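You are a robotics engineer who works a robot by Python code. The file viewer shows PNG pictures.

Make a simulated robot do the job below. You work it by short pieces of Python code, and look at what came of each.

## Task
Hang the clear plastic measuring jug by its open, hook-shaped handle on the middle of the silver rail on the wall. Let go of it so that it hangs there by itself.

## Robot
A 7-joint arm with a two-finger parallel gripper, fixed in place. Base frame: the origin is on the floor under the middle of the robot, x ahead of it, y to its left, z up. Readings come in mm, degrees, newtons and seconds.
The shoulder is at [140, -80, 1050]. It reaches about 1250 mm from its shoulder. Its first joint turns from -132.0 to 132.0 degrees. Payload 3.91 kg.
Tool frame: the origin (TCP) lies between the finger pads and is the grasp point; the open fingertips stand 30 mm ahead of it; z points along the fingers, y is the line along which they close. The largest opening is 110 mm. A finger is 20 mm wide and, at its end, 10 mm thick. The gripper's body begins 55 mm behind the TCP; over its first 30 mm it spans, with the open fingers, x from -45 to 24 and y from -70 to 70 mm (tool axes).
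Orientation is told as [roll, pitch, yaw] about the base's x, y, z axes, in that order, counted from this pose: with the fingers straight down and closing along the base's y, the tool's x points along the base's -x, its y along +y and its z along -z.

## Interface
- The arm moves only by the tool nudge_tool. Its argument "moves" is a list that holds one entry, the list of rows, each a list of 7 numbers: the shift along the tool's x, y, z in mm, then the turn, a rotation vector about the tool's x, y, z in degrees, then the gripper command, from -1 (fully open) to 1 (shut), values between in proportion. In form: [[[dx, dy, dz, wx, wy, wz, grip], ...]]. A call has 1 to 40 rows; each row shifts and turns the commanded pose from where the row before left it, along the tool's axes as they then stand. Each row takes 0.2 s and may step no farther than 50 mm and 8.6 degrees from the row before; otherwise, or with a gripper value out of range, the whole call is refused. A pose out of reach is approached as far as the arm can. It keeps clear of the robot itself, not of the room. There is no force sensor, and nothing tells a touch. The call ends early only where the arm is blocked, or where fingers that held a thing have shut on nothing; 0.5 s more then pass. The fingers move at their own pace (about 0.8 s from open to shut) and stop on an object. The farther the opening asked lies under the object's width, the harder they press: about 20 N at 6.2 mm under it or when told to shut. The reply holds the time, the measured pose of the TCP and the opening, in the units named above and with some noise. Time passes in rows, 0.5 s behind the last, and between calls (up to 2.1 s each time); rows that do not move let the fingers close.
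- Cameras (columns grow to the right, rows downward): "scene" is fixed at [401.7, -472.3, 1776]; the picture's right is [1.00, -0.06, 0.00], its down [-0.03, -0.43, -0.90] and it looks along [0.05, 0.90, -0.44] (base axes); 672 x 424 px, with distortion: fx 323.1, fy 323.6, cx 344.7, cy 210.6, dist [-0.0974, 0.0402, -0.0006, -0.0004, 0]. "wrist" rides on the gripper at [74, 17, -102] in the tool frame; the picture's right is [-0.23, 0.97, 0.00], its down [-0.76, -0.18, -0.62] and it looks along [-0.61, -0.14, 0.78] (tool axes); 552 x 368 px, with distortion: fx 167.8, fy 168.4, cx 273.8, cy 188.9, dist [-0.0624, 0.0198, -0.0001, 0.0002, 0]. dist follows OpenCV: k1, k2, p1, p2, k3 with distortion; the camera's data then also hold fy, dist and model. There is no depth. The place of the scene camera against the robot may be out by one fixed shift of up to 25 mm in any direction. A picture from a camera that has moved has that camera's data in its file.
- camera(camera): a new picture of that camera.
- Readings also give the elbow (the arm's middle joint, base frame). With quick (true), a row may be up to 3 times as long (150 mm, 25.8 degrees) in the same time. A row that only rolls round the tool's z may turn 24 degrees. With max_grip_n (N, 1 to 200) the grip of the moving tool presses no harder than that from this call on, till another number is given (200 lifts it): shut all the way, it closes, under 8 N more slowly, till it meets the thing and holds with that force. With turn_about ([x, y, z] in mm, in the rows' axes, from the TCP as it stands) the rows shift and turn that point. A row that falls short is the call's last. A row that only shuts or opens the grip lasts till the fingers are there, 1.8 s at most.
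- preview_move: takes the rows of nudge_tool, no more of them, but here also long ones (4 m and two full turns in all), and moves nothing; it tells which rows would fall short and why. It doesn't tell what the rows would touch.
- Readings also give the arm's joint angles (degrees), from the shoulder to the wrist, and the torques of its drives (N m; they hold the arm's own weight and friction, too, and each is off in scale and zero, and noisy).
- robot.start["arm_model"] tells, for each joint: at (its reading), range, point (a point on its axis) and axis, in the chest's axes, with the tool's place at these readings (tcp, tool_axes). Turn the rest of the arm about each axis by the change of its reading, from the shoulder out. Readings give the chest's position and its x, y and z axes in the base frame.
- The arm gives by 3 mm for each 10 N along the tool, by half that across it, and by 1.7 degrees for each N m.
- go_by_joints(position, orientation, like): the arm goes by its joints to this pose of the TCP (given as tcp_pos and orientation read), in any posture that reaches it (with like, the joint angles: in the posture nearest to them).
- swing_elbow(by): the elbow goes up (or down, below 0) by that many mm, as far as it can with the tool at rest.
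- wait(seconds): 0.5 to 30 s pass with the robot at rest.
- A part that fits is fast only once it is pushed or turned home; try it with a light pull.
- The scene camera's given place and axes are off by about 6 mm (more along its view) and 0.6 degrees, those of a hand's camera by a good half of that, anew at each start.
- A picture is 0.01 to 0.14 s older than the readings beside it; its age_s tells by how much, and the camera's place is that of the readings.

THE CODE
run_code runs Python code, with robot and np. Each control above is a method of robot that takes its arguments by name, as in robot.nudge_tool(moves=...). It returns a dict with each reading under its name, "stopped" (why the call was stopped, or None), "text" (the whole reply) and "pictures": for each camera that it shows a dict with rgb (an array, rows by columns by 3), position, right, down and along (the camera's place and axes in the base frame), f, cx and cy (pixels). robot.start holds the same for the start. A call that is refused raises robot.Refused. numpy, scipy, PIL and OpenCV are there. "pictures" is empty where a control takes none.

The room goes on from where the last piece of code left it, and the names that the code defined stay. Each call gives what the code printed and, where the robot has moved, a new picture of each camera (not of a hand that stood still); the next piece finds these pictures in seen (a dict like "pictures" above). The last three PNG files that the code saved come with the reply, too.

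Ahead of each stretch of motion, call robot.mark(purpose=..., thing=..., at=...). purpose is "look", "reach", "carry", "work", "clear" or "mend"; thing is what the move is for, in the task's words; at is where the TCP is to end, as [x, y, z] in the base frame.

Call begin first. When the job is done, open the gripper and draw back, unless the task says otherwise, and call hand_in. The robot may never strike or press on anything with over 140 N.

Request:
begin()

```text
The code runs in /workdir/runs/start0.
clock: 0.0
tcp_pos: [339.1, 410.0, 1470.7]
orientation: [0.1, -0.1, -0.1]
finger_gap: 110.0
joint angles: [-65.1, -1.0, 2.7, 86.3, 0.0, 94.6, 67.8]
joint torques: [0.27, -20.35, -0.28, -14.93, 0.1, -0.04, -0.09]
elbow: [153.8, -47.3, 1593.7]
chest position: [141.2, 0.2, 1051.0]
chest axes: [[1.0, -0.0002, 0.0], [0.0002, 1.0, 0.0], [0.0, 0.0, 1.0]]
at 0 s; pictures: scene, wrist
```

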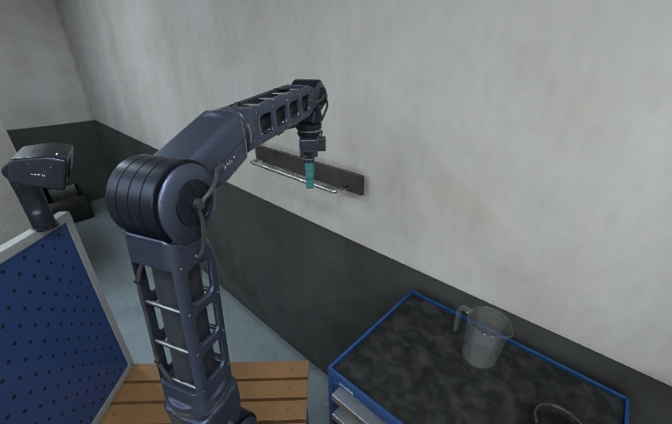

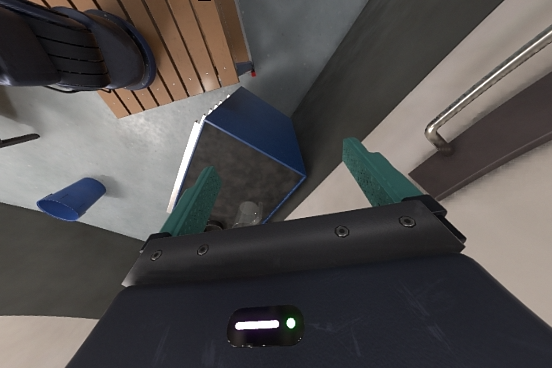

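```python
import numpy as np, cv2, json
from PIL import Image
S=robot.start
print(S.keys())
for k,v in S.items():
    if k!='pictures': print(k, v)
for n,p in S['pictures'].items():
    print(n,{k:v for k,v in p.items() if k!='rgb'})
def crop(p,box,s,name):
    im=Image.fromarray(p['rgb'] if isinstance(p,dict) else p).crop(box)
    im=im.resize((im.width*s,im.height*s),Image.BICUBIC); im.save(name)
sc=S['pictures']['scene']
crop(sc,(430,285,540,385),9,'a.png')
crop(sc,(235,130,385,215),8,'b.png')
crop(S['pictures']['wrist'],(0,0,552,368),2,'c.png')
```

```text
dict_keys(['stopped', 'text', 'clock', 'tcp_pos', 'orientation', 'finger_gap', 'joint angles', 'joint torques', 'elbow', 'chest position', 'chest axes', 'pictures', 'arm_model'])
stopped None
text clock: 0.0
tcp_pos: [339.1, 410.0, 1470.7]
orientation: [0.1, -0.1, -0.1]
finger_gap: 110.0
joint angles: [-65.1, -1.0, 2.7, 86.3, 0.0, 94.6, 67.8]
joint torques: [0.27, -20.35, -0.28, -14.93, 0.1, -0.04, -0.09]
elbow: [153.8, -47.3, 1593.7]
chest position: [141.2, 0.2, 1051.0]
chest axes: [[1.0, -0.0002, 0.0], [0.0002, 1.0, 0.0], [0.0, 0.0, 1.0]]
clock 0.0
tcp_pos [339.1, 410.0, 1470.7]
orientation [0.1, -0.1, -0.1]
finger_gap 110.0
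joint angles [-65.1, -1.0, 2.7, 86.3, 0.0, 94.6, 67.8]
joint torques [0.27, -20.35, -0.28, -14.93, 0.1, -0.04, -0.09]
elbow [153.8, -47.3, 1593.7]
chest position [141.2, 0.2, 1051.0]
chest axes [[1.0, -0.0002, 0.0], [0.0002, 1.0, 0.0], [0.0, 0.0, 1.0]]
arm_model {'at': [-65.12, -0.99, 2.72, 86.34, 0.04, 94.63, 67.83], 'range': [[-129.0, 129.0], [-84.0, 118.0], [-147.0, 147.0], [2.0, 147.0], [-164.0, 164.0], [-115.0, 115.0], [-172.0, 172.0]], 'point': [[0.0, -80.0, -169.8], [0.0, -80.0, 0.2], [-1.2, -82.5, 162.4], [12.8, -47.2, 541.7], [71.5, 96.9, 599.0], [199.1, 410.3, 626.5], [199.2, 410.3, 556.5]], 'axis': [[0.0, 0.0, -1.0], [-0.9072, 0.4208, 0.0], [-0.0073, -0.0156, 0.9999], [-0.9261, 0.3773, -0.0008], [0.376, 0.9231, 0.081], [-0.9261, 0.3772, -0.0001], [0.0002, 0.0002, -1.0]], 'slides': [False, False, False, False, False, False, False], 'tcp': [199.2, 410.3, 421.5], 'tool_axes': [[-1.0, 0.0, -0.0002], [0.0, 1.0, 0.0002], [0.0002, 0.0002, -1.0]]}
scene {'position': array([ 401.7, -472.3, 1776. ]), 'right': array([ 0.9982, -0.0602,  0.    ]), 'down': array([-0.0262, -0.4344, -0.9003]), 'along': array([ 0.0542,  0.8987, -0.4352]), 'f': 323.1, 'cx': 344.7, 'cy': 210.6, 'fy': 323.6, 'dist': array([-0.0974,  0.0402, -0.0006, -0.0004,  0.    ]), 'model': 'radial', 'age_s': 0.079}
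wrist {'position': array([ 265.6,  427. , 1572.6]), 'right': array([ 2.299e-01,  9.732e-01, -5.000e-04]), 'down': array([ 0.7617, -0.1796,  0.6225]), 'along': array([ 0.6058, -0.1434, -0.7826]), 'f': 167.8, 'cx': 273.8, 'cy': 188.9, 'fy': 168.4, 'dist': array([-0.0624,  0.0198, -0.0001,  0.0002,  0.    ]), 'model': 'radial', 'age_s': 0.016}
at 0 s; pictures: a.png, b.png, c.png
```

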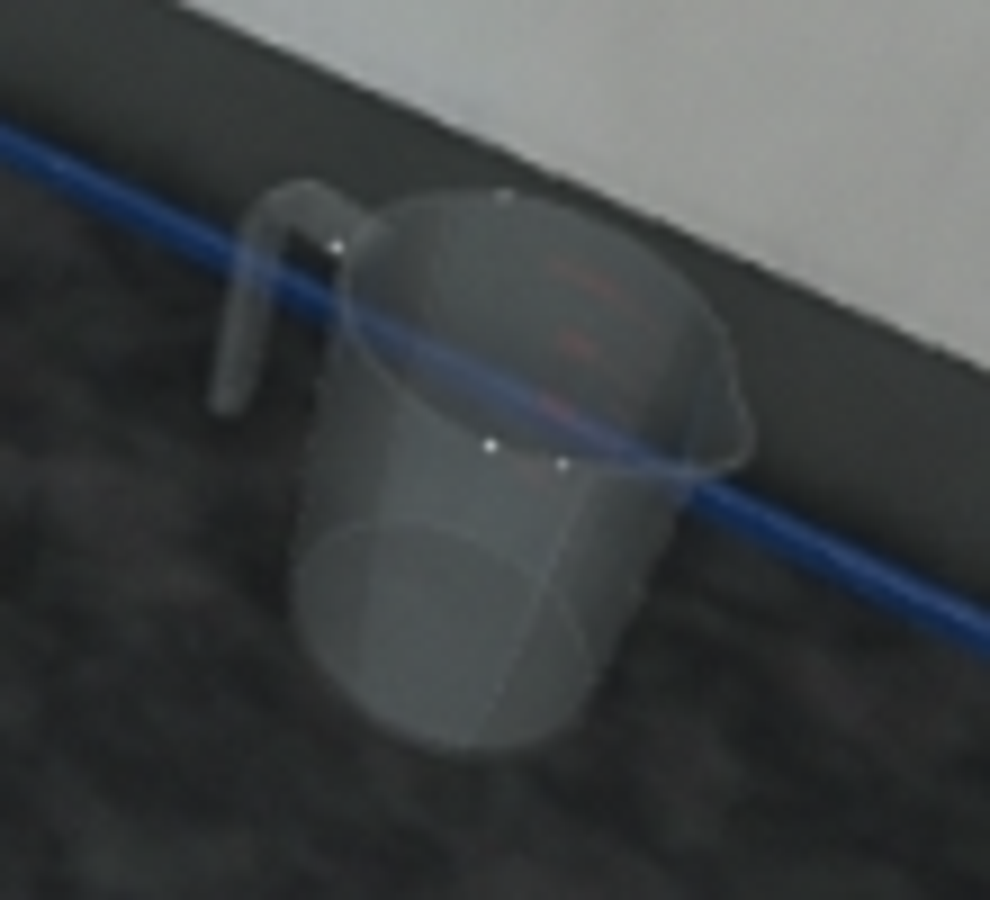

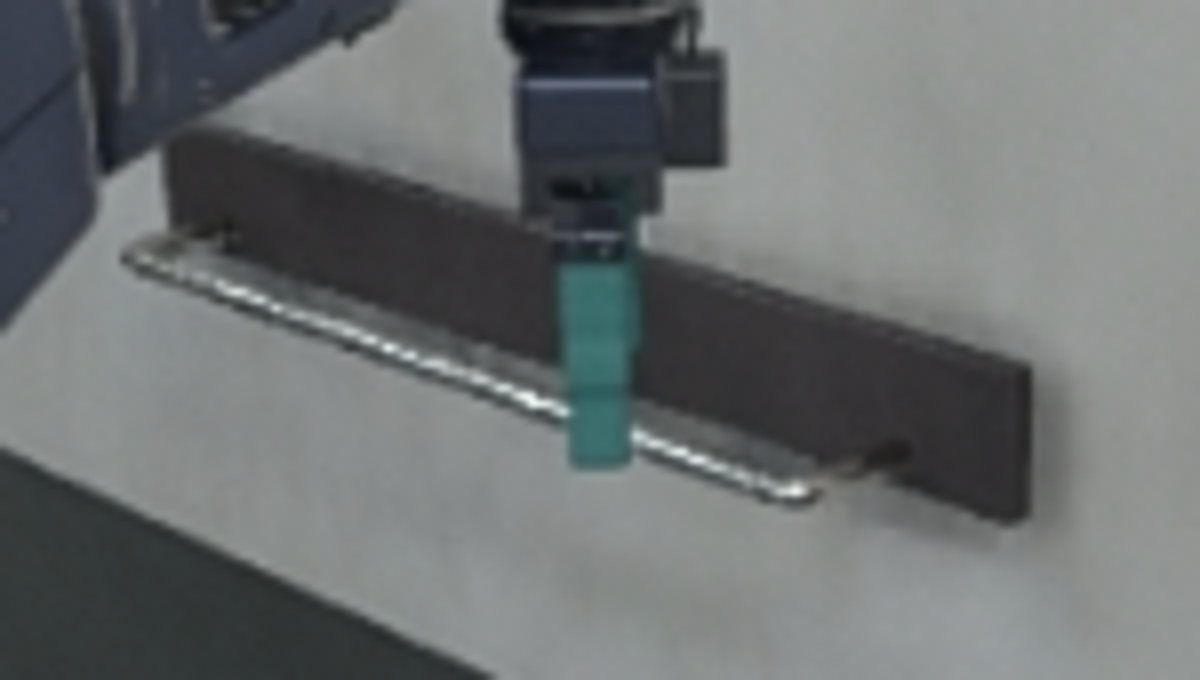

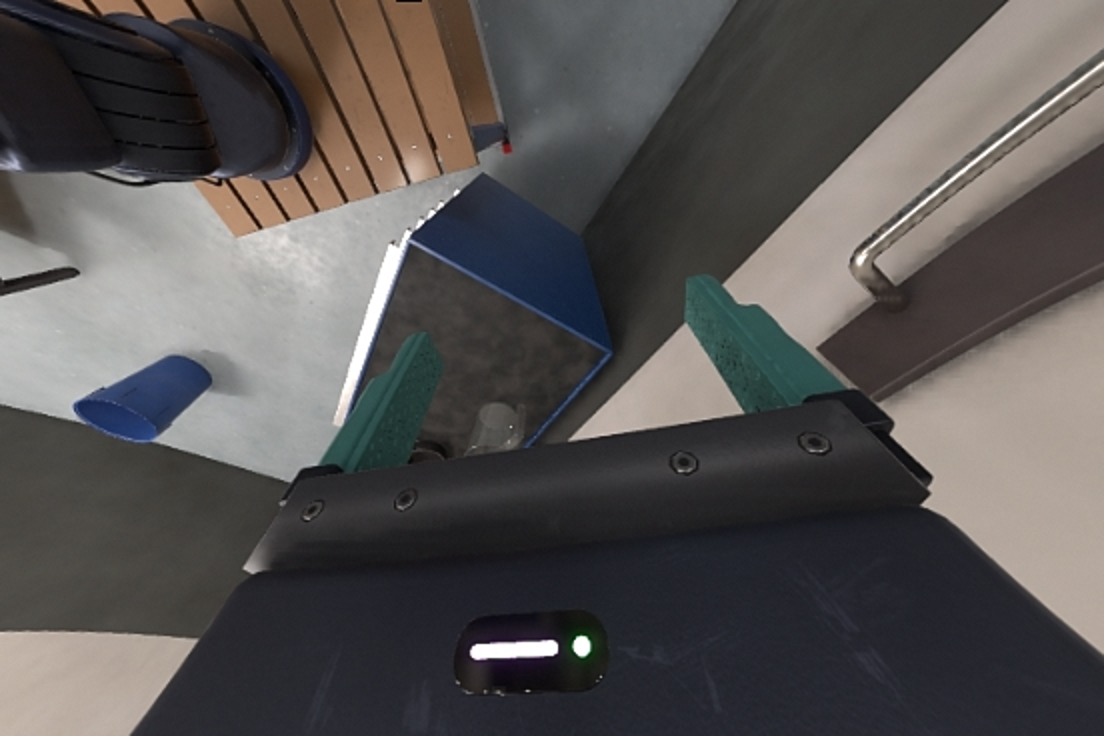

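```python
from scipy.spatial.transform import Rotation as Rot, Slerp
from PIL import ImageDraw
def avg(cam,n=8):
    ps=[robot.camera(camera=cam)['pictures'][cam] for i in range(n)]
    p=dict(ps[-1]); p['rgbf']=np.mean([q['rgb'].astype(float) for q in ps],0); p['rgb']=p['rgbf'].round().astype(np.uint8)
    for k in ['position','right','down','along']: p[k]=np.mean([q[k] for q in ps],0)
    return p
def Kof(p): return np.array([[p['f'],0,p['cx']],[0,p['fy'],p['cy']],[0,0,1]])
def Rc(p): return np.array([p['right'],p['down'],p['along']]).T
def ray(p,uv):
    x=cv2.undistortPointsIter(np.array([[uv]],float),Kof(p),np.array(p['dist']),None,None,(3,100,1e-9))[0,0]
    d=Rc(p)@np.array([x[0],x[1],1]); return np.array(p['position'],float),d/np.linalg.norm(d)
def proj(p,X):
    X=np.atleast_2d(X).astype(float); c=(X-p['position'])@Rc(p)
    return cv2.projectPoints(c,np.zeros(3),np.zeros(3),Kof(p),np.array(p['dist']))[0][:,0]
def tri(*obs):
    A=np.zeros((3,3));b=np.zeros(3);rs=[ray(*o) for o in obs]
    for o,d in rs:
        M=np.eye(3)-np.outer(d,d);A+=M;b+=M@o
    X=np.linalg.solve(A,b)
    return X,[float(np.linalg.norm(np.cross(X-o,d))) for o,d in rs]
def onz(p,uv,z):
    o,d=ray(p,uv); return o+d*(z-o[2])/d[2]
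def zoom(p,box,s,name,pts=None,lines=None,gain=None,step=10):
    a=p.get('rgbf',p['rgb']).astype(np.float32)[box[1]:box[3],box[0]:box[2]]
    if gain: a=(a-gain[0])*255/(gain[1]-gain[0])
    a=cv2.resize(a,None,fx=s,fy=s,interpolation=cv2.INTER_CUBIC)
    im=Image.fromarray(a.clip(0,255).astype(np.uint8));d=ImageDraw.Draw(im)
    f=lambda u,v:((u-box[0]+.5)*s,(v-box[1]+.5)*s)
    for u in range(-(-box[0]//step)*step,box[2],step):
        x=f(u,0)[0];d.line([(x,0),(x,8)],fill='yellow');d.text((x+2,8),str(u),fill='yellow')
    for v in range(-(-box[1]//step)*step,box[3],step):
        y=f(0,v)[1];d.line([(0,y),(8,y)],fill='yellow');d.text((10,y-5),str(v),fill='yellow')
    if pts is not None:
        for u,v in pts:
            x,y=f(u,v);d.ellipse([x-1.5,y-1.5,x+1.5,y+1.5],fill='red')
    for L in lines or []:
        d.line([f(*q) for q in L],fill='lime')
    im.save(name)
np.set_printoptions(precision=2,suppress=True)
s0=avg('scene');w0=avg('wrist')
zoom(w0,(160,80,330,240),6,'a.png')
zoom(w0,(390,10,552,215),5,'b.png')
zoom(s0,(310,270,660,424),4,'c.png',step=20)
```

```text
at 0 s; pictures: a.png, b.png, c.png
```

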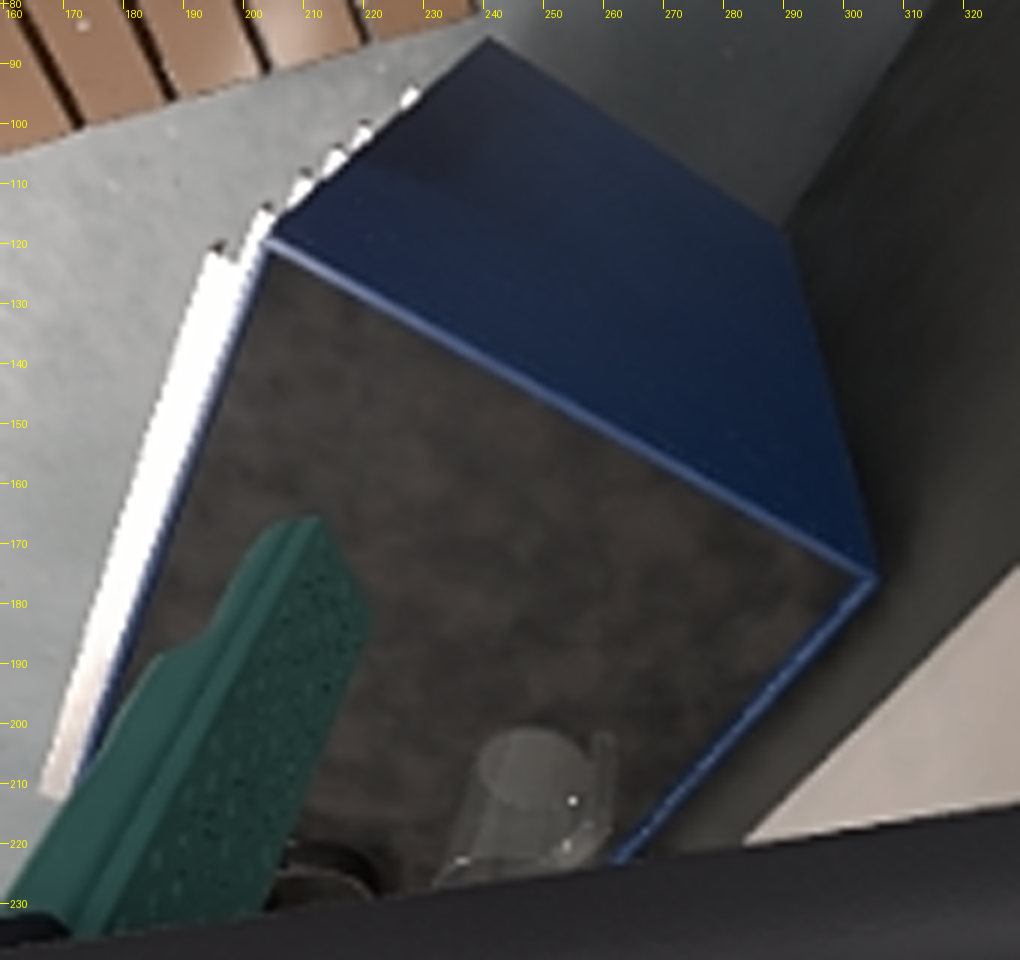

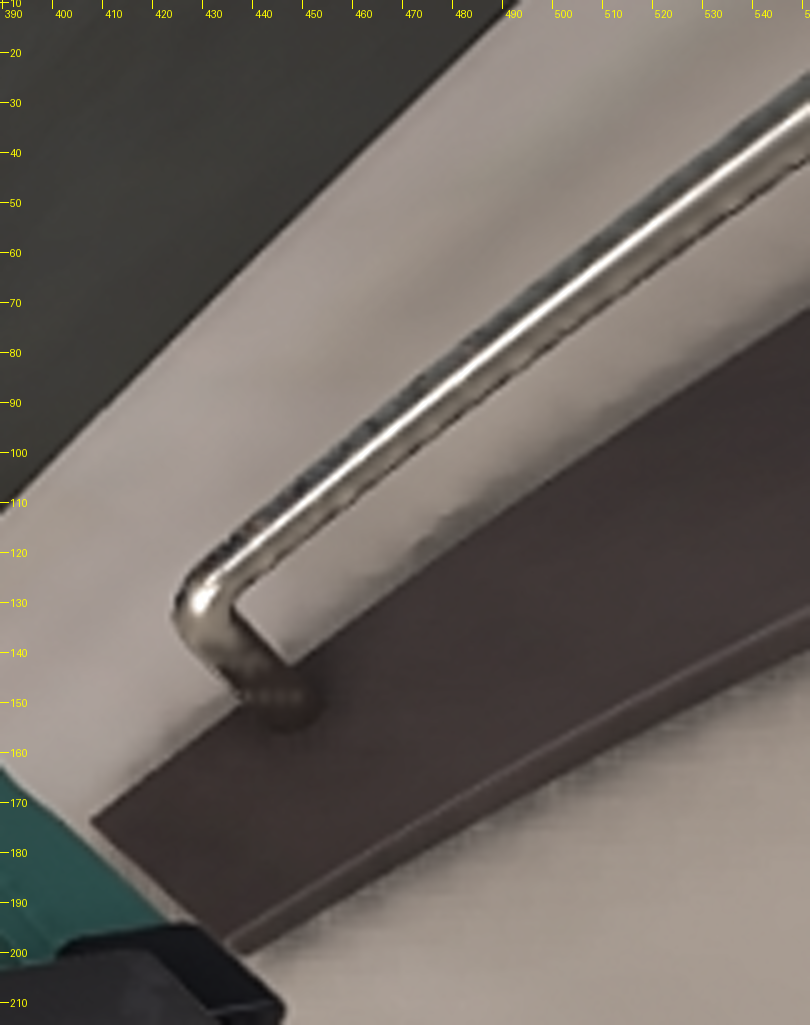

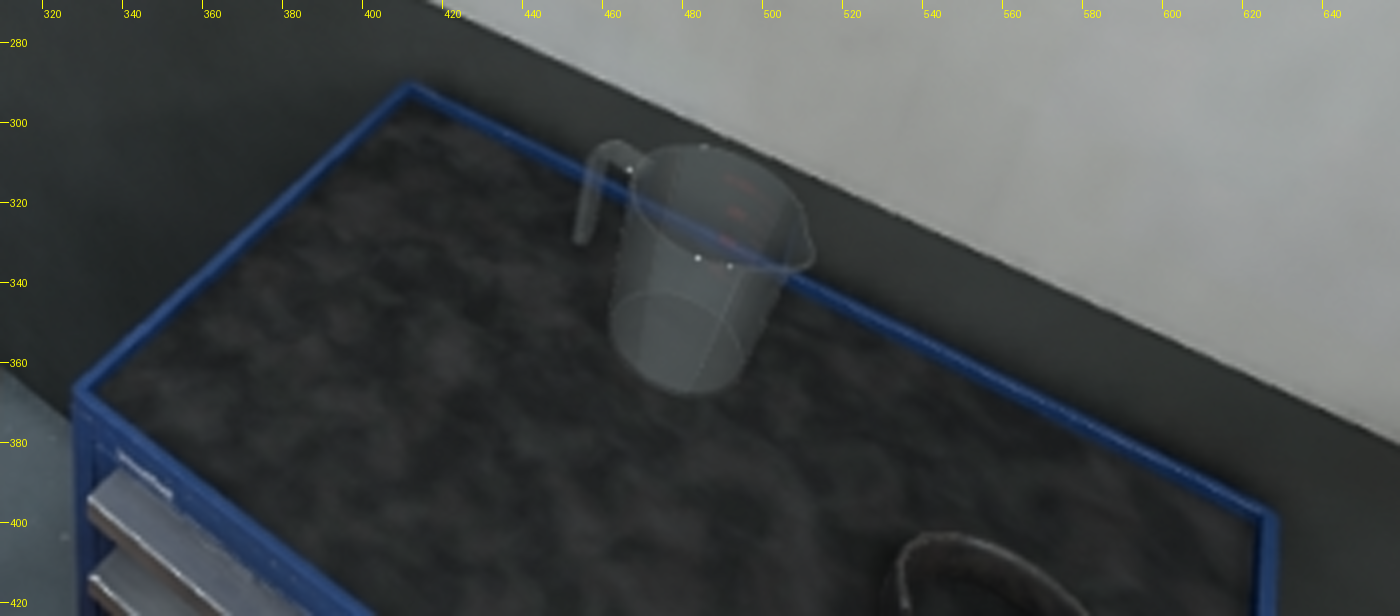

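```python
zoom(s0,(240,135,375,205),10,'a.png')
zoom(s0,(445,295,525,375),12,'b.png',gain=(20,130))
pairs={'cartBack':((411.5,290.3),(305.3,175.3)),'cartFront':((327.5,365.7),(203,118.8)),
'jugbase':((478.3,354.7),(248.2,207.3)),'handletip':((454,329.5),(259.5,202.5)),
'railcorner':((335.3,191.3),(429,131)),'railfoot':((346.5,186),(447,150)),'boardBotR':((361.3,195),(407.5,173.2)),'boardTopR':((361.5,176),(434.5,198))}
for k,(a,b) in pairs.items(): print(k,tri((s0,a),(w0,b)))
print(proj(s0,[[339.1,410-60,1440.7],[339.1,410+60,1440.7]]))
print(proj(w0,[[339.1,410-55,1440.7],[339.1,410+55,1440.7]]))
```

```text
cartBack (array([703.87, 469.17, 969.73]), [11.067205287191461, 11.0672052871913])
cartFront (array([379.86, 152.15, 978.67]), [10.322508473785287, 10.322508473785273])
jugbase (array([836.72, 161.4 , 965.2 ]), [11.377171738199571, 11.377171738199385])
handletip (array([784.51, 238.41, 998.54]), [8.545308828169004, 8.545308828169002])
railcorner (array([ 427.14,  668.78, 1299.02]), [9.976562623771537, 9.9765626237715])
railfoot (array([ 473.72,  715.65, 1299.75]), [10.516996186708857, 10.516996186709251])
boardBotR (array([ 528.87,  670.06, 1279.53]), [9.752694300112367, 9.752694300112484])
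boardTopR (array([ 530.52,  672.41, 1356.98]), [7.884010688026978, 7.884010688026866])
[[303.72 190.92]
 [305.85 176.06]]
[[217.84 174.95]
 [336.7  150.35]]
at 0 s; pictures: a.png, b.png
```

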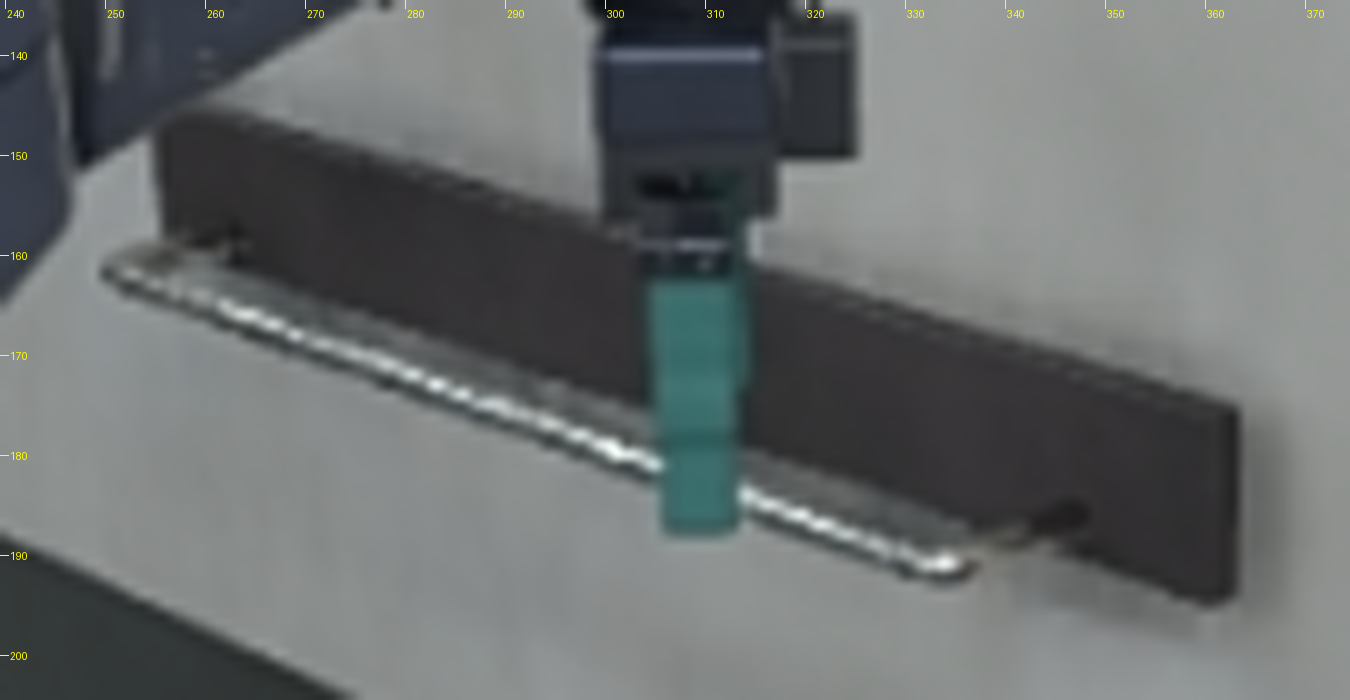

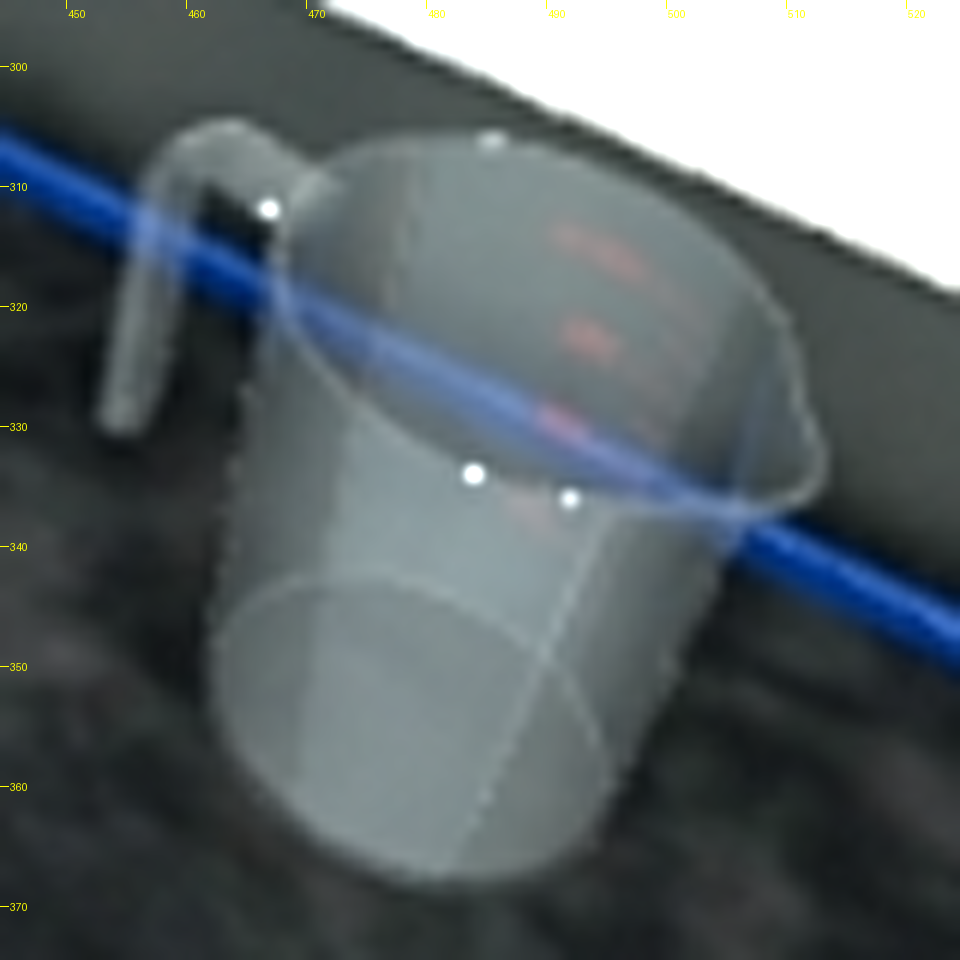

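```python
from scipy.optimize import least_squares
R0=np.diag([-1.,1,-1])
def Rof(o): return Rot.from_euler('xyz',o,degrees=True).as_matrix()@R0
def oof(R): return Rot.from_matrix(R@R0.T).as_euler('xyz',degrees=True)
def adj(p,t,r,local=False):
    q=dict(p);R=Rc(p);U,_,Vt=np.linalg.svd(R);R=U@Vt
    q['position']=np.array(p['position'])+(R@t if local else t)
    R=R@Rot.from_rotvec(np.radians(r)).as_matrix()
    q['right'],q['down'],q['along']=R.T; return q
def Z(box,s,pts): return np.array([(x/s+box[0]-.5,y/s+box[1]-.5) for x,y in pts])
rim_s=Z((445,295),12,[(280,250),(295,200),(340,162),(420,137),(492,141),(570,160),(650,197),(720,248),(295,325),(350,395),(410,443),(474,474),(570,498)])
base_s=Z((445,295),12,[(211,660),(235,612),(300,583),(380,578),(460,598),(540,655),(595,725),(605,800),(560,860),(470,884),(380,872),(300,828),(235,755)])
base_w=Z((160,80),6,[(478,765),(495,738),(535,727),(575,742),(591,775),(575,800),(540,809),(500,797)])
def circ_res(p,uvs,c,r):
    out=[]
    for uv in uvs:
        X=onz(p,uv,c[2]);d=X-c;Y=c+d/np.linalg.norm(d)*r
        t=np.cross([0,0,1],d/np.linalg.norm(d));a,b=proj(p,[Y,Y+t]);tt=(b-a)/np.linalg.norm(b-a)
        e=np.array(uv)-a;out.append(e[0]*tt[1]-e[1]*tt[0])
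    return out
def line_res(p,uvs,A,dirn):
    out=[]
    for uv in uvs:
        o,d=ray(p,uv);n=np.cross(A-o,dirn);n/=np.linalg.norm(n);out.append(p['f']*(n@d))
    return out
rail_s=Z((240,135),10,[(160,291),(250,320),(430,387),(610,451),(780,511),(900,556)])
rail_w=Z((390,10),5,[(300,515),(450,395),(600,277),(790,131)])
def model(x):
    s=adj(s0,x[0:3],x[3:6]);w=adj(w0,x[6:9],x[9:12],True)
    a=np.radians(x[12]);n=np.array([np.cos(a),np.sin(a),0]);u=np.array([-n[1],n[0],0]);ez=np.array([0,0,1.])
    r=list(x[0:3]/14)+list(x[3:6]/.45)+list(x[6:9]/2.5)+list(x[9:12]/.25)
    def ob(p,X,uv,sg=.7): r.extend((proj(p,X)[0]-uv)/sg)
    cb=x[13:16];ob(s,cb,pairs['cartBack'][0]);ob(w,cb,pairs['cartBack'][1])
    cf=cb-n*x[16];ob(s,cf,pairs['cartFront'][0]);ob(w,cf,pairs['cartFront'][1])
    ob(s,cb-u*x[17],(628.5,398))
    ob(w,cf-ez*x[18],(241,85.5))
    rc=x[19:22];ob(s,rc,(335,191.3),1.2);ob(w,rc,(426,132),2)
    rf=rc+n*x[22];ob(s,rf,(346.5,185.5),1);ob(w,rf,(447,149),1.5)
    ob(s,rc+u*x[23],(249.5,161.3),1.2);ob(s,rf+u*x[23],(262.5,158.3),1)
    r.extend(np.array(line_res(s,rail_s,rc,u))/.7);r.extend(np.array(line_res(w,rail_w,rc,u))/.5)
    b=rf-u*x[24]-ez*x[25];ob(s,b,(360.5,194.8));ob(w,b,(407,173.3))
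    b=b+ez*x[26];ob(s,b,(360.7,175.7));ob(w,b,(434.5,198))
    ob(s,[339.1,410-60,1440.7],(309.1,187.3),.6)
    c=x[27:30];r.extend(np.array(circ_res(s,base_s,c,x[30]))/.8);r.extend(np.array(circ_res(w,base_w,c,x[30]))/.8)
    r.extend(np.array(circ_res(s,rim_s,c+ez*x[31],x[32]))/.6)
    return np.array(r)
x0=np.array([0]*12+[44,704,469,972,453,700,900,427,669,1300,66,420,70,20,78,837,161,965,48,135,58],float)
f=least_squares(model,x0);x=f.x;sd=np.sqrt(np.diag(np.linalg.inv(f.jac.T@f.jac)))
names='sx sy sz srx sry srz wx wy wz wrx wry wrz ang cbx cby cbz depth len h rcx rcy rcz standoff raillen bside bbelow bh jx jy jz rb H rt'.split()
for n_,a,b in zip(names,x,sd): print(n_,round(a,2),round(b,2))
print(f.cost,f.fun)
X1=x.copy();s=adj(s0,x[0:3],x[3:6]);w=adj(w0,x[6:9],x[9:12],True)
c=x[27:30]
for k,X in {'spout':onz(s,(512,334.3),c[2]+x[31]),'tip':tri((s,(454,329.3)),(w,(259.5,202.5)))[0],'top':onz(s,(461.5,306),c[2]+x[31]-8)}.items():
    d=X-c;print(k,X,np.hypot(*d[:2]),np.degrees(np.arctan2(d[1],d[0])),d[2])
```

```text
sx -12.26 5.58
sy -8.39 11.66
sz -3.89 6.46
srx -0.15 0.27
sry -0.15 0.33
srz -0.02 0.24
wx 0.06 2.43
wy -0.0 2.13
wz 1.04 2.26
wrx -0.18 0.18
wry 0.09 0.23
wrz 0.04 0.22
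ang 44.7 0.35
cbx 697.17 6.1
cby 466.36 4.72
cbz 967.48 8.02
depth 453.68 6.77
len 678.31 10.27
h 863.97 34.58
rcx 417.31 2.99
rcy 660.34 5.99
rcz 1297.64 4.53
standoff 68.66 2.9
raillen 577.43 11.43
bside 70.07 2.15
bbelow 14.96 2.71
bh 78.48 2.23
jx 835.4 7.73
jy 160.28 4.89
jz 958.07 8.78
rb 48.5 0.99
H 143.26 2.78
rt 58.31 1.16
6.092792559868475 [-0.88 -0.6  -0.28 -0.34 -0.34 -0.04  0.02 -0.    0.42 -0.73  0.34  0.16
 -0.45 -0.54 -0.15  0.5  -0.27  0.48  0.31  0.13 -0.05  0.11  0.31  0.37
 -0.12  0.22  0.93 -0.68  0.31  1.09  0.03  1.15  0.62  0.31 -0.68  0.26
 -0.11  0.25 -0.21 -0.27 -0.25 -0.59  0.08  0.48  0.27 -0.35 -0.14 -0.1
  0.03 -0.12  0.16 -0.39 -0.18 -0.06  0.07  0.26 -0.38 -0.49  0.26  0.16
 -0.09  0.36  0.05  0.02  0.3   0.27 -0.2  -0.07  0.11 -0.08  0.22 -0.18
 -0.06  0.06 -0.2  -0.18 -0.    0.62  0.13  0.04 -0.48 -0.2  -0.07  0.07
 -0.    0.28  0.15 -0.34 -0.37 -0.25]
spout [ 876.92  104.22 1101.33] 69.7665828745449 -53.48068565432666 143.25573566404898
tip [779.9  236.61 993.27] 94.37253505765389 126.02349096362595 35.19712514450396
top [ 784.26  232.62 1093.33] 88.58833482173236 125.26222363502825 135.25573566404898
at 0 s; pictures: none, as the robot has not moved
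```

```python
ez=np.array([0,0,1.])
cmdP=np.array(S['tcp_pos'],float);cmdR=Rof([0,0,0]);cmdG=-1.
def g_of(mm): return 1-2*mm/110
def rows_from(poses,P=None,R=None):
    P=cmdP if P is None else P;R=cmdR if R is None else R;rows=[]
    for p,r,g in poses:
        rows.append([float(v) for v in [*(R.T@(p-P)),*np.degrees(Rot.from_matrix(R.T@r).as_rotvec()),g]]);P,R=p,r
    return rows
def ease(n,a=.3):
    t=(np.arange(n)+.5)/n;v=np.minimum(1,np.minimum(t,1-t)/a);v=np.sin(v*np.pi/2);return np.cumsum(v)/v.sum()
def slerp(A,B,t): return A@Rot.from_rotvec(Rot.from_matrix(A.T@B).as_rotvec()*t).as_matrix()
def bez(pts,t):
    pts=[np.array(p,float) for p in pts]
    while len(pts)>1: pts=[a*(1-t)+b*t for a,b in zip(pts,pts[1:])]
    return pts[0]
def path(P,R,g,n,via=()):
    return [(bez([cmdP,*via,P],t),slerp(cmdR,R,t),cmdG+(g-cmdG)*t) for t in ease(n)]
log=[]
def run(poses,**kw):
    global cmdP,cmdR,cmdG
    rows=rows_from(poses)
    for r in rows: r[6]=float(np.clip(r[6],-1,1))
    r=robot.nudge_tool(moves=[rows],**kw)
    cmdP,cmdR,cmdG=poses[-1];log.append(r)
    print(r['text']);print('cmd',cmdP,oof(cmdR),'stopped',r['stopped']);return r
def stats(poses):
    a=np.array(rows_from(poses));print(len(a),'max step',np.linalg.norm(a[:,:3],axis=1).max(),np.linalg.norm(a[:,3:6],axis=1).max())
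def RX(d): return Rot.from_euler('x',d,degrees=True).as_matrix()
def RY(d): return Rot.from_euler('y',d,degrees=True).as_matrix()
def RZ(d): return Rot.from_euler('z',d,degrees=True).as_matrix()
Rg=Rof([0,0,126])@RX(3.9)
print(Rg,oof(Rg))
ty=Rof([0,0,126])[:,1]
rimP=np.array([835.4,160.3,1101.3])+57.5*ty
hover=rimP-Rg[:,2]*85
ps=path(hover,Rg,g_of(56),22,via=[hover+np.array([-60,40,190])]);stats(ps)
print(robot.preview_move(moves=[rows_from(ps)])['text'])
a=np.radians(44.7);nw=np.array([np.cos(a),np.sin(a),0]);uw=np.array([-nw[1],nw[0],0])
mid=X1[19:22]+uw*X1[23]/2;print(mid)
Rr=Rof([0,0,44.7])@RX(3.9);Rt=Rof([0,-45,44.7])@RX(3.9);print(Rt[:,2])
pl=[(hover,Rg,0),(rimP+Rg[:,2]*15,Rg,0),(hover,Rg,0),(mid-nw*72+uw*57+ez*130,Rr,0),(mid-nw*72+uw*57+ez*10,Rr,0),(mid-nw*58+uw*57-ez*45,Rt,0),(mid-nw*170+uw*57+ez*70,Rt,0)]
print(robot.preview_move(moves=[rows_from(pl)])['text'])
```

```text
[[ 0.59 -0.81  0.06]
 [-0.81 -0.59  0.04]
 [ 0.   -0.07 -1.  ]] [ -3.9   0.  126. ]
22 max step 45.23280514151502 7.317367564333989
every row is in reach
[ 214.23  865.56 1297.64]
[ 0.55  0.45 -0.71]
would fall short: row 4, 5 (row 4: joint 6 at its end (1 is at the shoulder); short by 91.0 mm and 7.0 degrees; another posture of the arm reaches the last pose)
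at 0 s; pictures: scene, wrist
```

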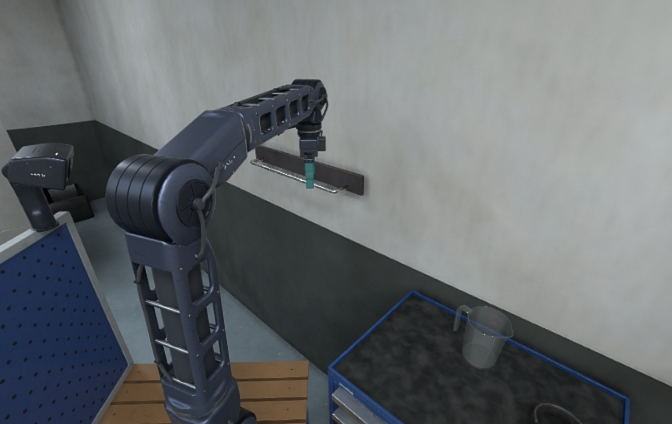

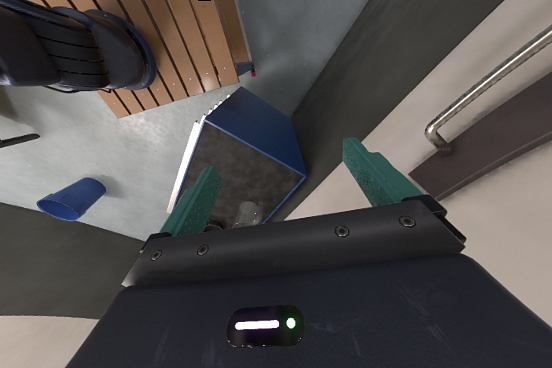

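```python
for phi,th in [(0,15),(20,0),(25,0),(20,10),(25,10),(30,10)]:
    Rg=Rof([0,0,126])@RX(3.9)@RY(-phi)
    Rr=Rof([0,-th,44.7])@RX(3.9)@RY(-phi);Rt=Rof([0,-45,44.7])@RX(3.9)@RY(-phi)
    hv=rimP-Rg[:,2]*85
    pl=[(hv,Rg,0),(rimP+Rg[:,2]*15,Rg,0),(hover,Rg,0),(mid-nw*72+uw*57+ez*140,Rr,0),(mid-nw*72+uw*57+ez*10,Rr,0),(mid-nw*58+uw*57-ez*45,Rt,0),(mid-nw*200+uw*57+ez*30,Rt,0)]
    print(phi,th,Rg[:,2],Rr[:,2],robot.preview_move(moves=[rows_from(pl)])['text'])
```

```text
0 15 [ 0.06  0.04 -1.  ] [ 0.23  0.13 -0.96] would fall short: row 4, 5 (row 4: the arm is stretched; short by 51.0 mm and 4.0 degrees; another posture of the arm reaches the last pose)
20 0 [-0.15  0.31 -0.94] [ 0.29  0.2  -0.94] would fall short: row 4, 5 (row 4: the arm is stretched; short by 32.0 mm and 2.0 degrees; another posture of the arm reaches the last pose)
25 0 [-0.2   0.38 -0.9 ] [ 0.34  0.25 -0.9 ] would fall short: row 4 (row 4: the arm is stretched; short by 16.0 mm and 1.0 degrees; another posture of the arm reaches the last pose)
20 10 [-0.15  0.31 -0.94] [ 0.4   0.31 -0.86] every row is in reach
25 10 [-0.2   0.38 -0.9 ] [ 0.45  0.36 -0.82] every row is in reach
30 10 [-0.25  0.44 -0.86] [ 0.5   0.41 -0.76] every row is in reach
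at 0 s; pictures: scene, wrist
```

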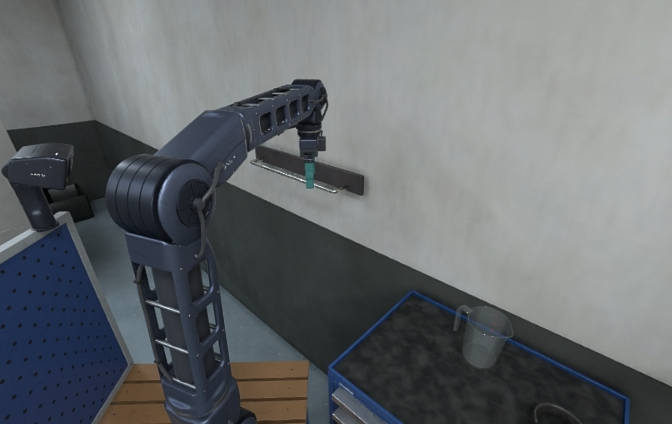

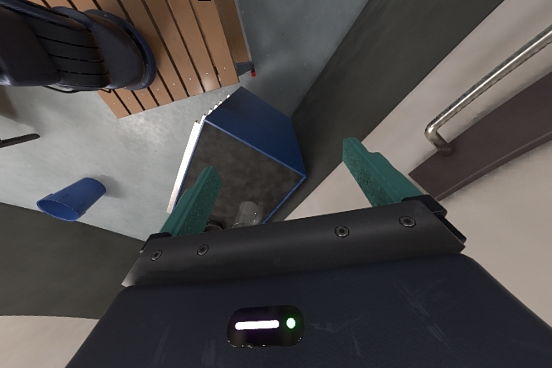

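```python
phi=25
Rw=Rof([0,0,126])@RX(3.9);Rg=Rw@RY(-phi)
grasp=rimP+Rw[:,2]*20-Rg[:,2]*7
hover=grasp-Rg[:,2]*90
ps=path(hover,Rg,g_of(50),23,via=[hover-Rg[:,2]*60+np.array([-90,70,120])]);stats(ps)
t=robot.preview_move(moves=[rows_from(ps)])['text'];print(t)
if 'every row' in t:
    robot.mark(purpose='reach',thing='clear plastic measuring jug',at=[float(v) for v in grasp])
    r=run(ps)
    s1=avg('scene');w1=avg('wrist')
    zoom(w1,(120,60,400,260),5,'a.png',step=20)
    zoom(s1,(430,240,550,375),8,'b.png',gain=(10,170))
```

```text
23 max step 45.89651420018971 7.123105803069593
every row is in reach
clock: 5.0
tcp_pos: [809.4, 91.8, 1168.5]
orientation: [-4.3, -24.9, 127.8]
finger_gap: 50.1
joint angles: [-24.3, 23.7, -22.2, 93.4, 32.3, 78.2, -134.5]
joint torques: [0.38, -37.96, -2.96, -14.33, 0.53, 0.17, -0.07]
elbow: [378.9, 8.9, 1529.4]
joints allow a turn about the tool's z of: [330.0, -40.0]
chest position: [141.3, 0.2, 1051.0]
chest axes: [[1.0, -0.0002, -0.0001], [0.0002, 1.0, 0.0], [0.0001, 0.0, 1.0]]
cmd [ 809.24   90.62 1169.05] [ -4.3  -24.94 127.82] stopped None
at 5 s; pictures: scene, wrist, a.png, b.png
```

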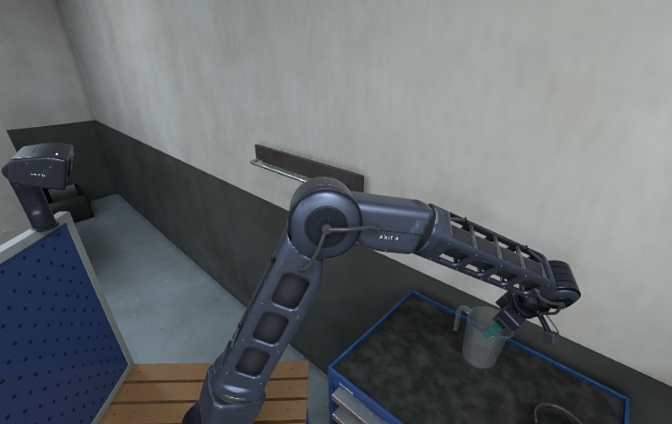

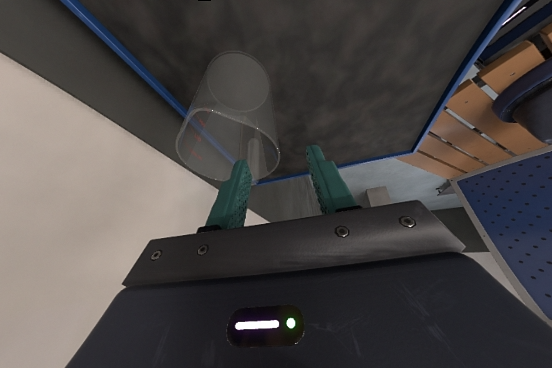

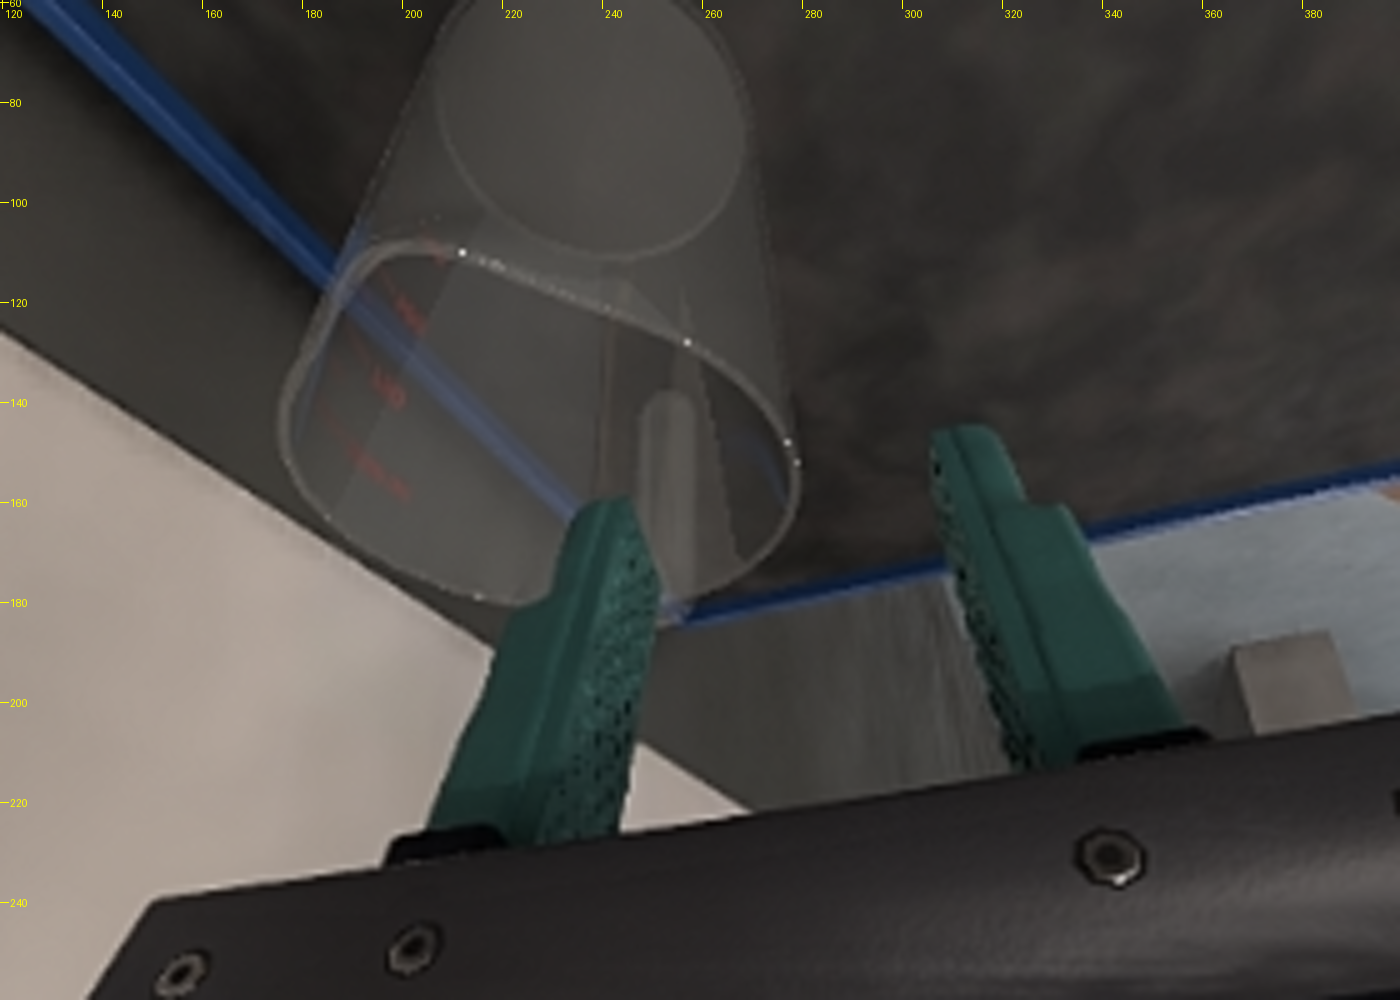

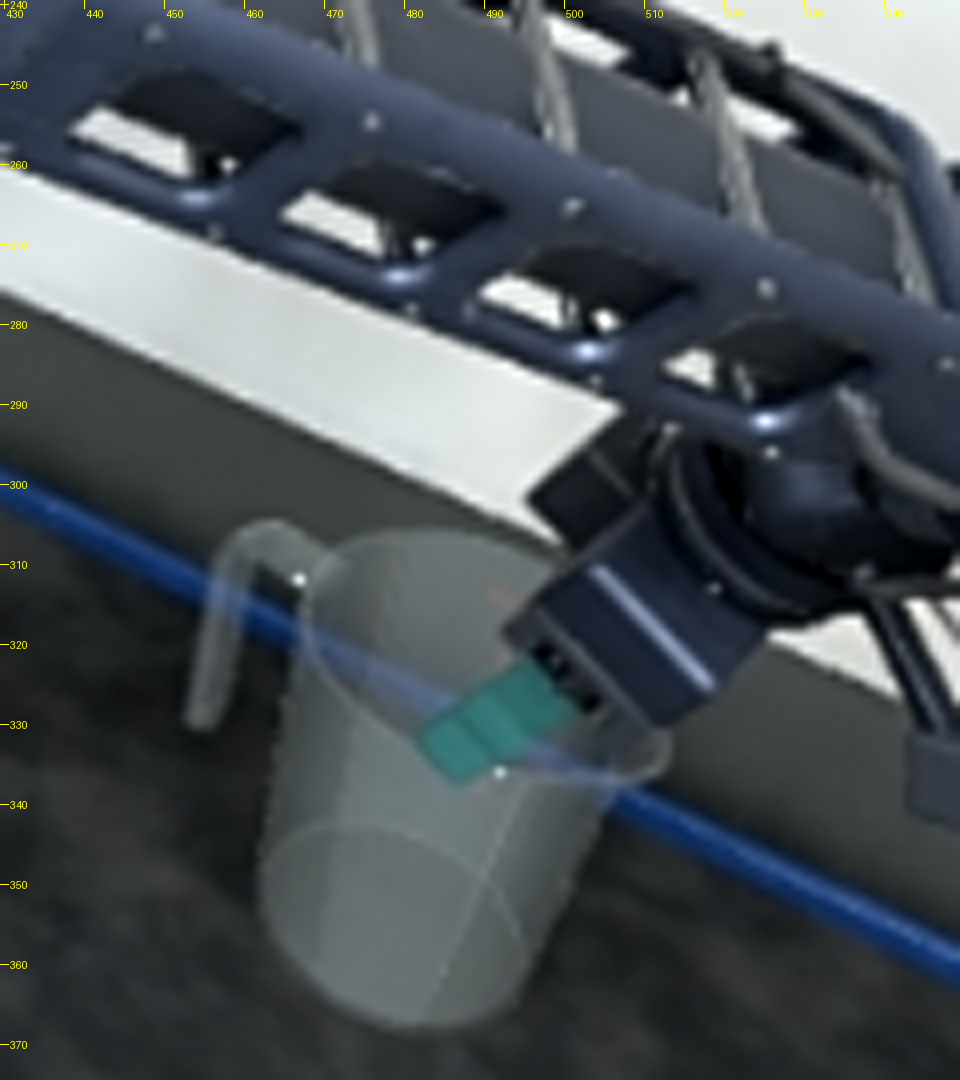

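```python
rim_w1=Z((120,60),5,[(286,440),(300,485),(329,518),(400,567),(479,596),(740,574),(778,535),(797,463),(787,441),(755,392)])
base_w1=Z((120,60),5,[(437,60),(441,130),(480,200),(545,246),(615,261),(690,238),(738,175),(742,100),(715,35)])
def model2(x):
    r=list(model(x[:33]))
    s=adj(s0,x[0:3],x[3:6]);w=adj(w0,x[6:9],x[9:12],True);v=adj(w1,x[6:9],x[9:12],True)
    a=np.radians(x[12]);n=np.array([np.cos(a),np.sin(a),0])
    def ob(p,X,uv,sg=.7): r.extend((proj(p,X)[0]-uv)/sg)
    c=x[27:30]
    r.extend(np.array(circ_res(v,base_w1,c,x[30]))/.8);r.extend(np.array(circ_res(v,rim_w1,c+ez*x[31],x[32]))/.5)
    ob(v,x[13:16],(255.5,184.5));ob(v,x[13:16]-n*x[16],(416,152.5),1.2)
    b=np.radians(x[33]);h=np.array([np.cos(b),np.sin(b),0])
    tip=c+h*x[34]+ez*x[35]
    ob(s,tip,(454.2,329.2));ob(w,tip,(259.5,202.7));ob(v,tip,(253,140.3),1)
    ob(s,hover+Rg@[0,30,30],(483.5,334.6),.8)
    # fingertip inner corners in wrist view
    ob(v,hover+Rg@[10,-25,30],(245,158.7),1.5);ob(v,hover+Rg@[10,25,30],(305.3,145.3),1.5)
    return np.array(r)
f=least_squares(model2,np.r_[X1,126,95,35]);x=f.x;sd=np.sqrt(np.diag(np.linalg.inv(f.jac.T@f.jac)))
names2=names+['hang','tipr','tipz']
for n_,a,b in zip(names2,x,sd): print(n_,round(a,2),round(b,2))
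print(f.cost,f.fun)
X2=x.copy();s=adj(s0,x[0:3],x[3:6]);v=adj(w1,x[6:9],x[9:12],True);c=x[27:30]
th=np.linspace(0,2*np.pi,60);ring=np.c_[np.cos(th),np.sin(th),0*th]
for uv in Z((120,60),5,[(295,385),(325,310),(360,265),(395,247),(430,246),(462,253),(540,283),(610,310),(687,342)]):
    d=onz(v,uv,c[2]+x[31])-c;print(np.hypot(*d[:2]).round(1),np.degrees(np.arctan2(d[1],d[0])).round(1))
zoom(v,(160,40,320,200),7,'a.png',pts=np.r_[proj(v,c+ring*x[30]),proj(v,c+ez*x[31]+ring*x[32])],gain=(20,140))
b=np.radians(x[33]);h=np.array([np.cos(b),np.sin(b),0]);tt=np.cross(ez,h)
# rectify scene on handle plane
rr,zz=np.meshgrid(np.arange(30,130,.15),np.arange(160,0,-.15))
uv=proj(s,(c+rr[...,None]*h+zz[...,None]*ez).reshape(-1,3)).reshape(*rr.shape,2).astype(np.float32)
im=cv2.remap(s0['rgbf'].astype(np.float32),uv[...,0],uv[...,1],cv2.INTER_CUBIC)
im=Image.fromarray(((im-20)*2.5).clip(0,255).astype(np.uint8));d=ImageDraw.Draw(im)
for q in range(30,130,10):
    d.text(((q-30)/.15,0),str(q),fill='yellow')
    for z in range(0,160,10):
        d.text((0,(160-z)/.15),str(z),fill='yellow');X_,Y_=(q-30)/.15,(160-z)/.15;d.ellipse([X_-1,Y_-1,X_+1,Y_+1],fill='red')
im.save('b.png')
```

```text
sx -11.07 4.81
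sy -4.62 3.82
sz -5.37 3.54
srx -0.13 0.22
sry -0.22 0.28
srz -0.36 0.14
wx -1.73 0.94
wy -1.2 0.89
wz 1.82 1.75
wrx -0.43 0.13
wry 0.22 0.13
wrz -0.03 0.16
ang 44.99 0.26
cbx 699.32 1.82
cby 468.04 2.02
cbz 970.24 2.22
depth 455.29 2.51
len 675.33 3.23
h 858.28 29.34
rcx 416.04 2.19
rcy 657.2 3.56
rcz 1299.06 3.31
standoff 68.43 2.71
raillen 571.34 8.72
bside 69.55 1.94
bbelow 14.59 2.66
bh 77.83 2.0
jx 834.8 0.85
jy 161.66 1.29
jz 964.77 2.09
rb 48.52 0.46
H 141.43 1.22
rt 58.35 0.44
hang 124.01 1.17
tipr 93.55 2.04
tipz 31.3 2.66
15.65228849731694 [-0.79 -0.33 -0.38 -0.28 -0.49 -0.8  -0.69 -0.48  0.73 -1.72  0.88 -0.12
  0.14 -0.48  0.71  0.87 -0.37  1.19 -0.07  0.6  -0.16  0.32 -0.16 -0.18
 -0.21  0.3   0.88 -0.66  0.22  1.23  0.03  1.15  0.63  0.18 -0.62  0.15
 -0.29  0.11 -0.27 -0.24 -0.15 -0.43  0.09  0.48  0.26 -0.36 -0.31  0.06
  0.15 -0.11  0.13 -0.16 -0.19  0.1   0.08  0.2  -0.07 -0.12  0.57  0.38
  0.05  0.43  0.08  0.    0.27  0.22 -0.22 -0.05  0.23  0.04 -0.04 -0.53
 -0.32  0.16  0.14  0.2   0.37  0.76  0.28  0.15 -0.43 -0.18 -0.08  0.06
  0.03  0.38  0.25 -0.22 -0.2  -0.    0.18  0.09 -0.32 -0.41 -0.61 -0.24
  0.21  0.24 -0.29  0.46 -0.71  0.    0.06  0.1  -0.49  0.84 -0.71  0.41
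 -0.41  0.93  0.77 -1.24 -0.11  0.83 -0.03  0.7  -0.31  0.72  0.03  0.43
 -0.82  0.4  -0.86 -1.39 -0.1 ]
58.1 -17.5
63.8 -39.1
68.7 -50.4
70.3 -56.9
69.6 -61.7
67.8 -65.7
62.2 -76.5
59.2 -88.4
58.8 -103.6
at 5 s; pictures: a.png, b.png
```

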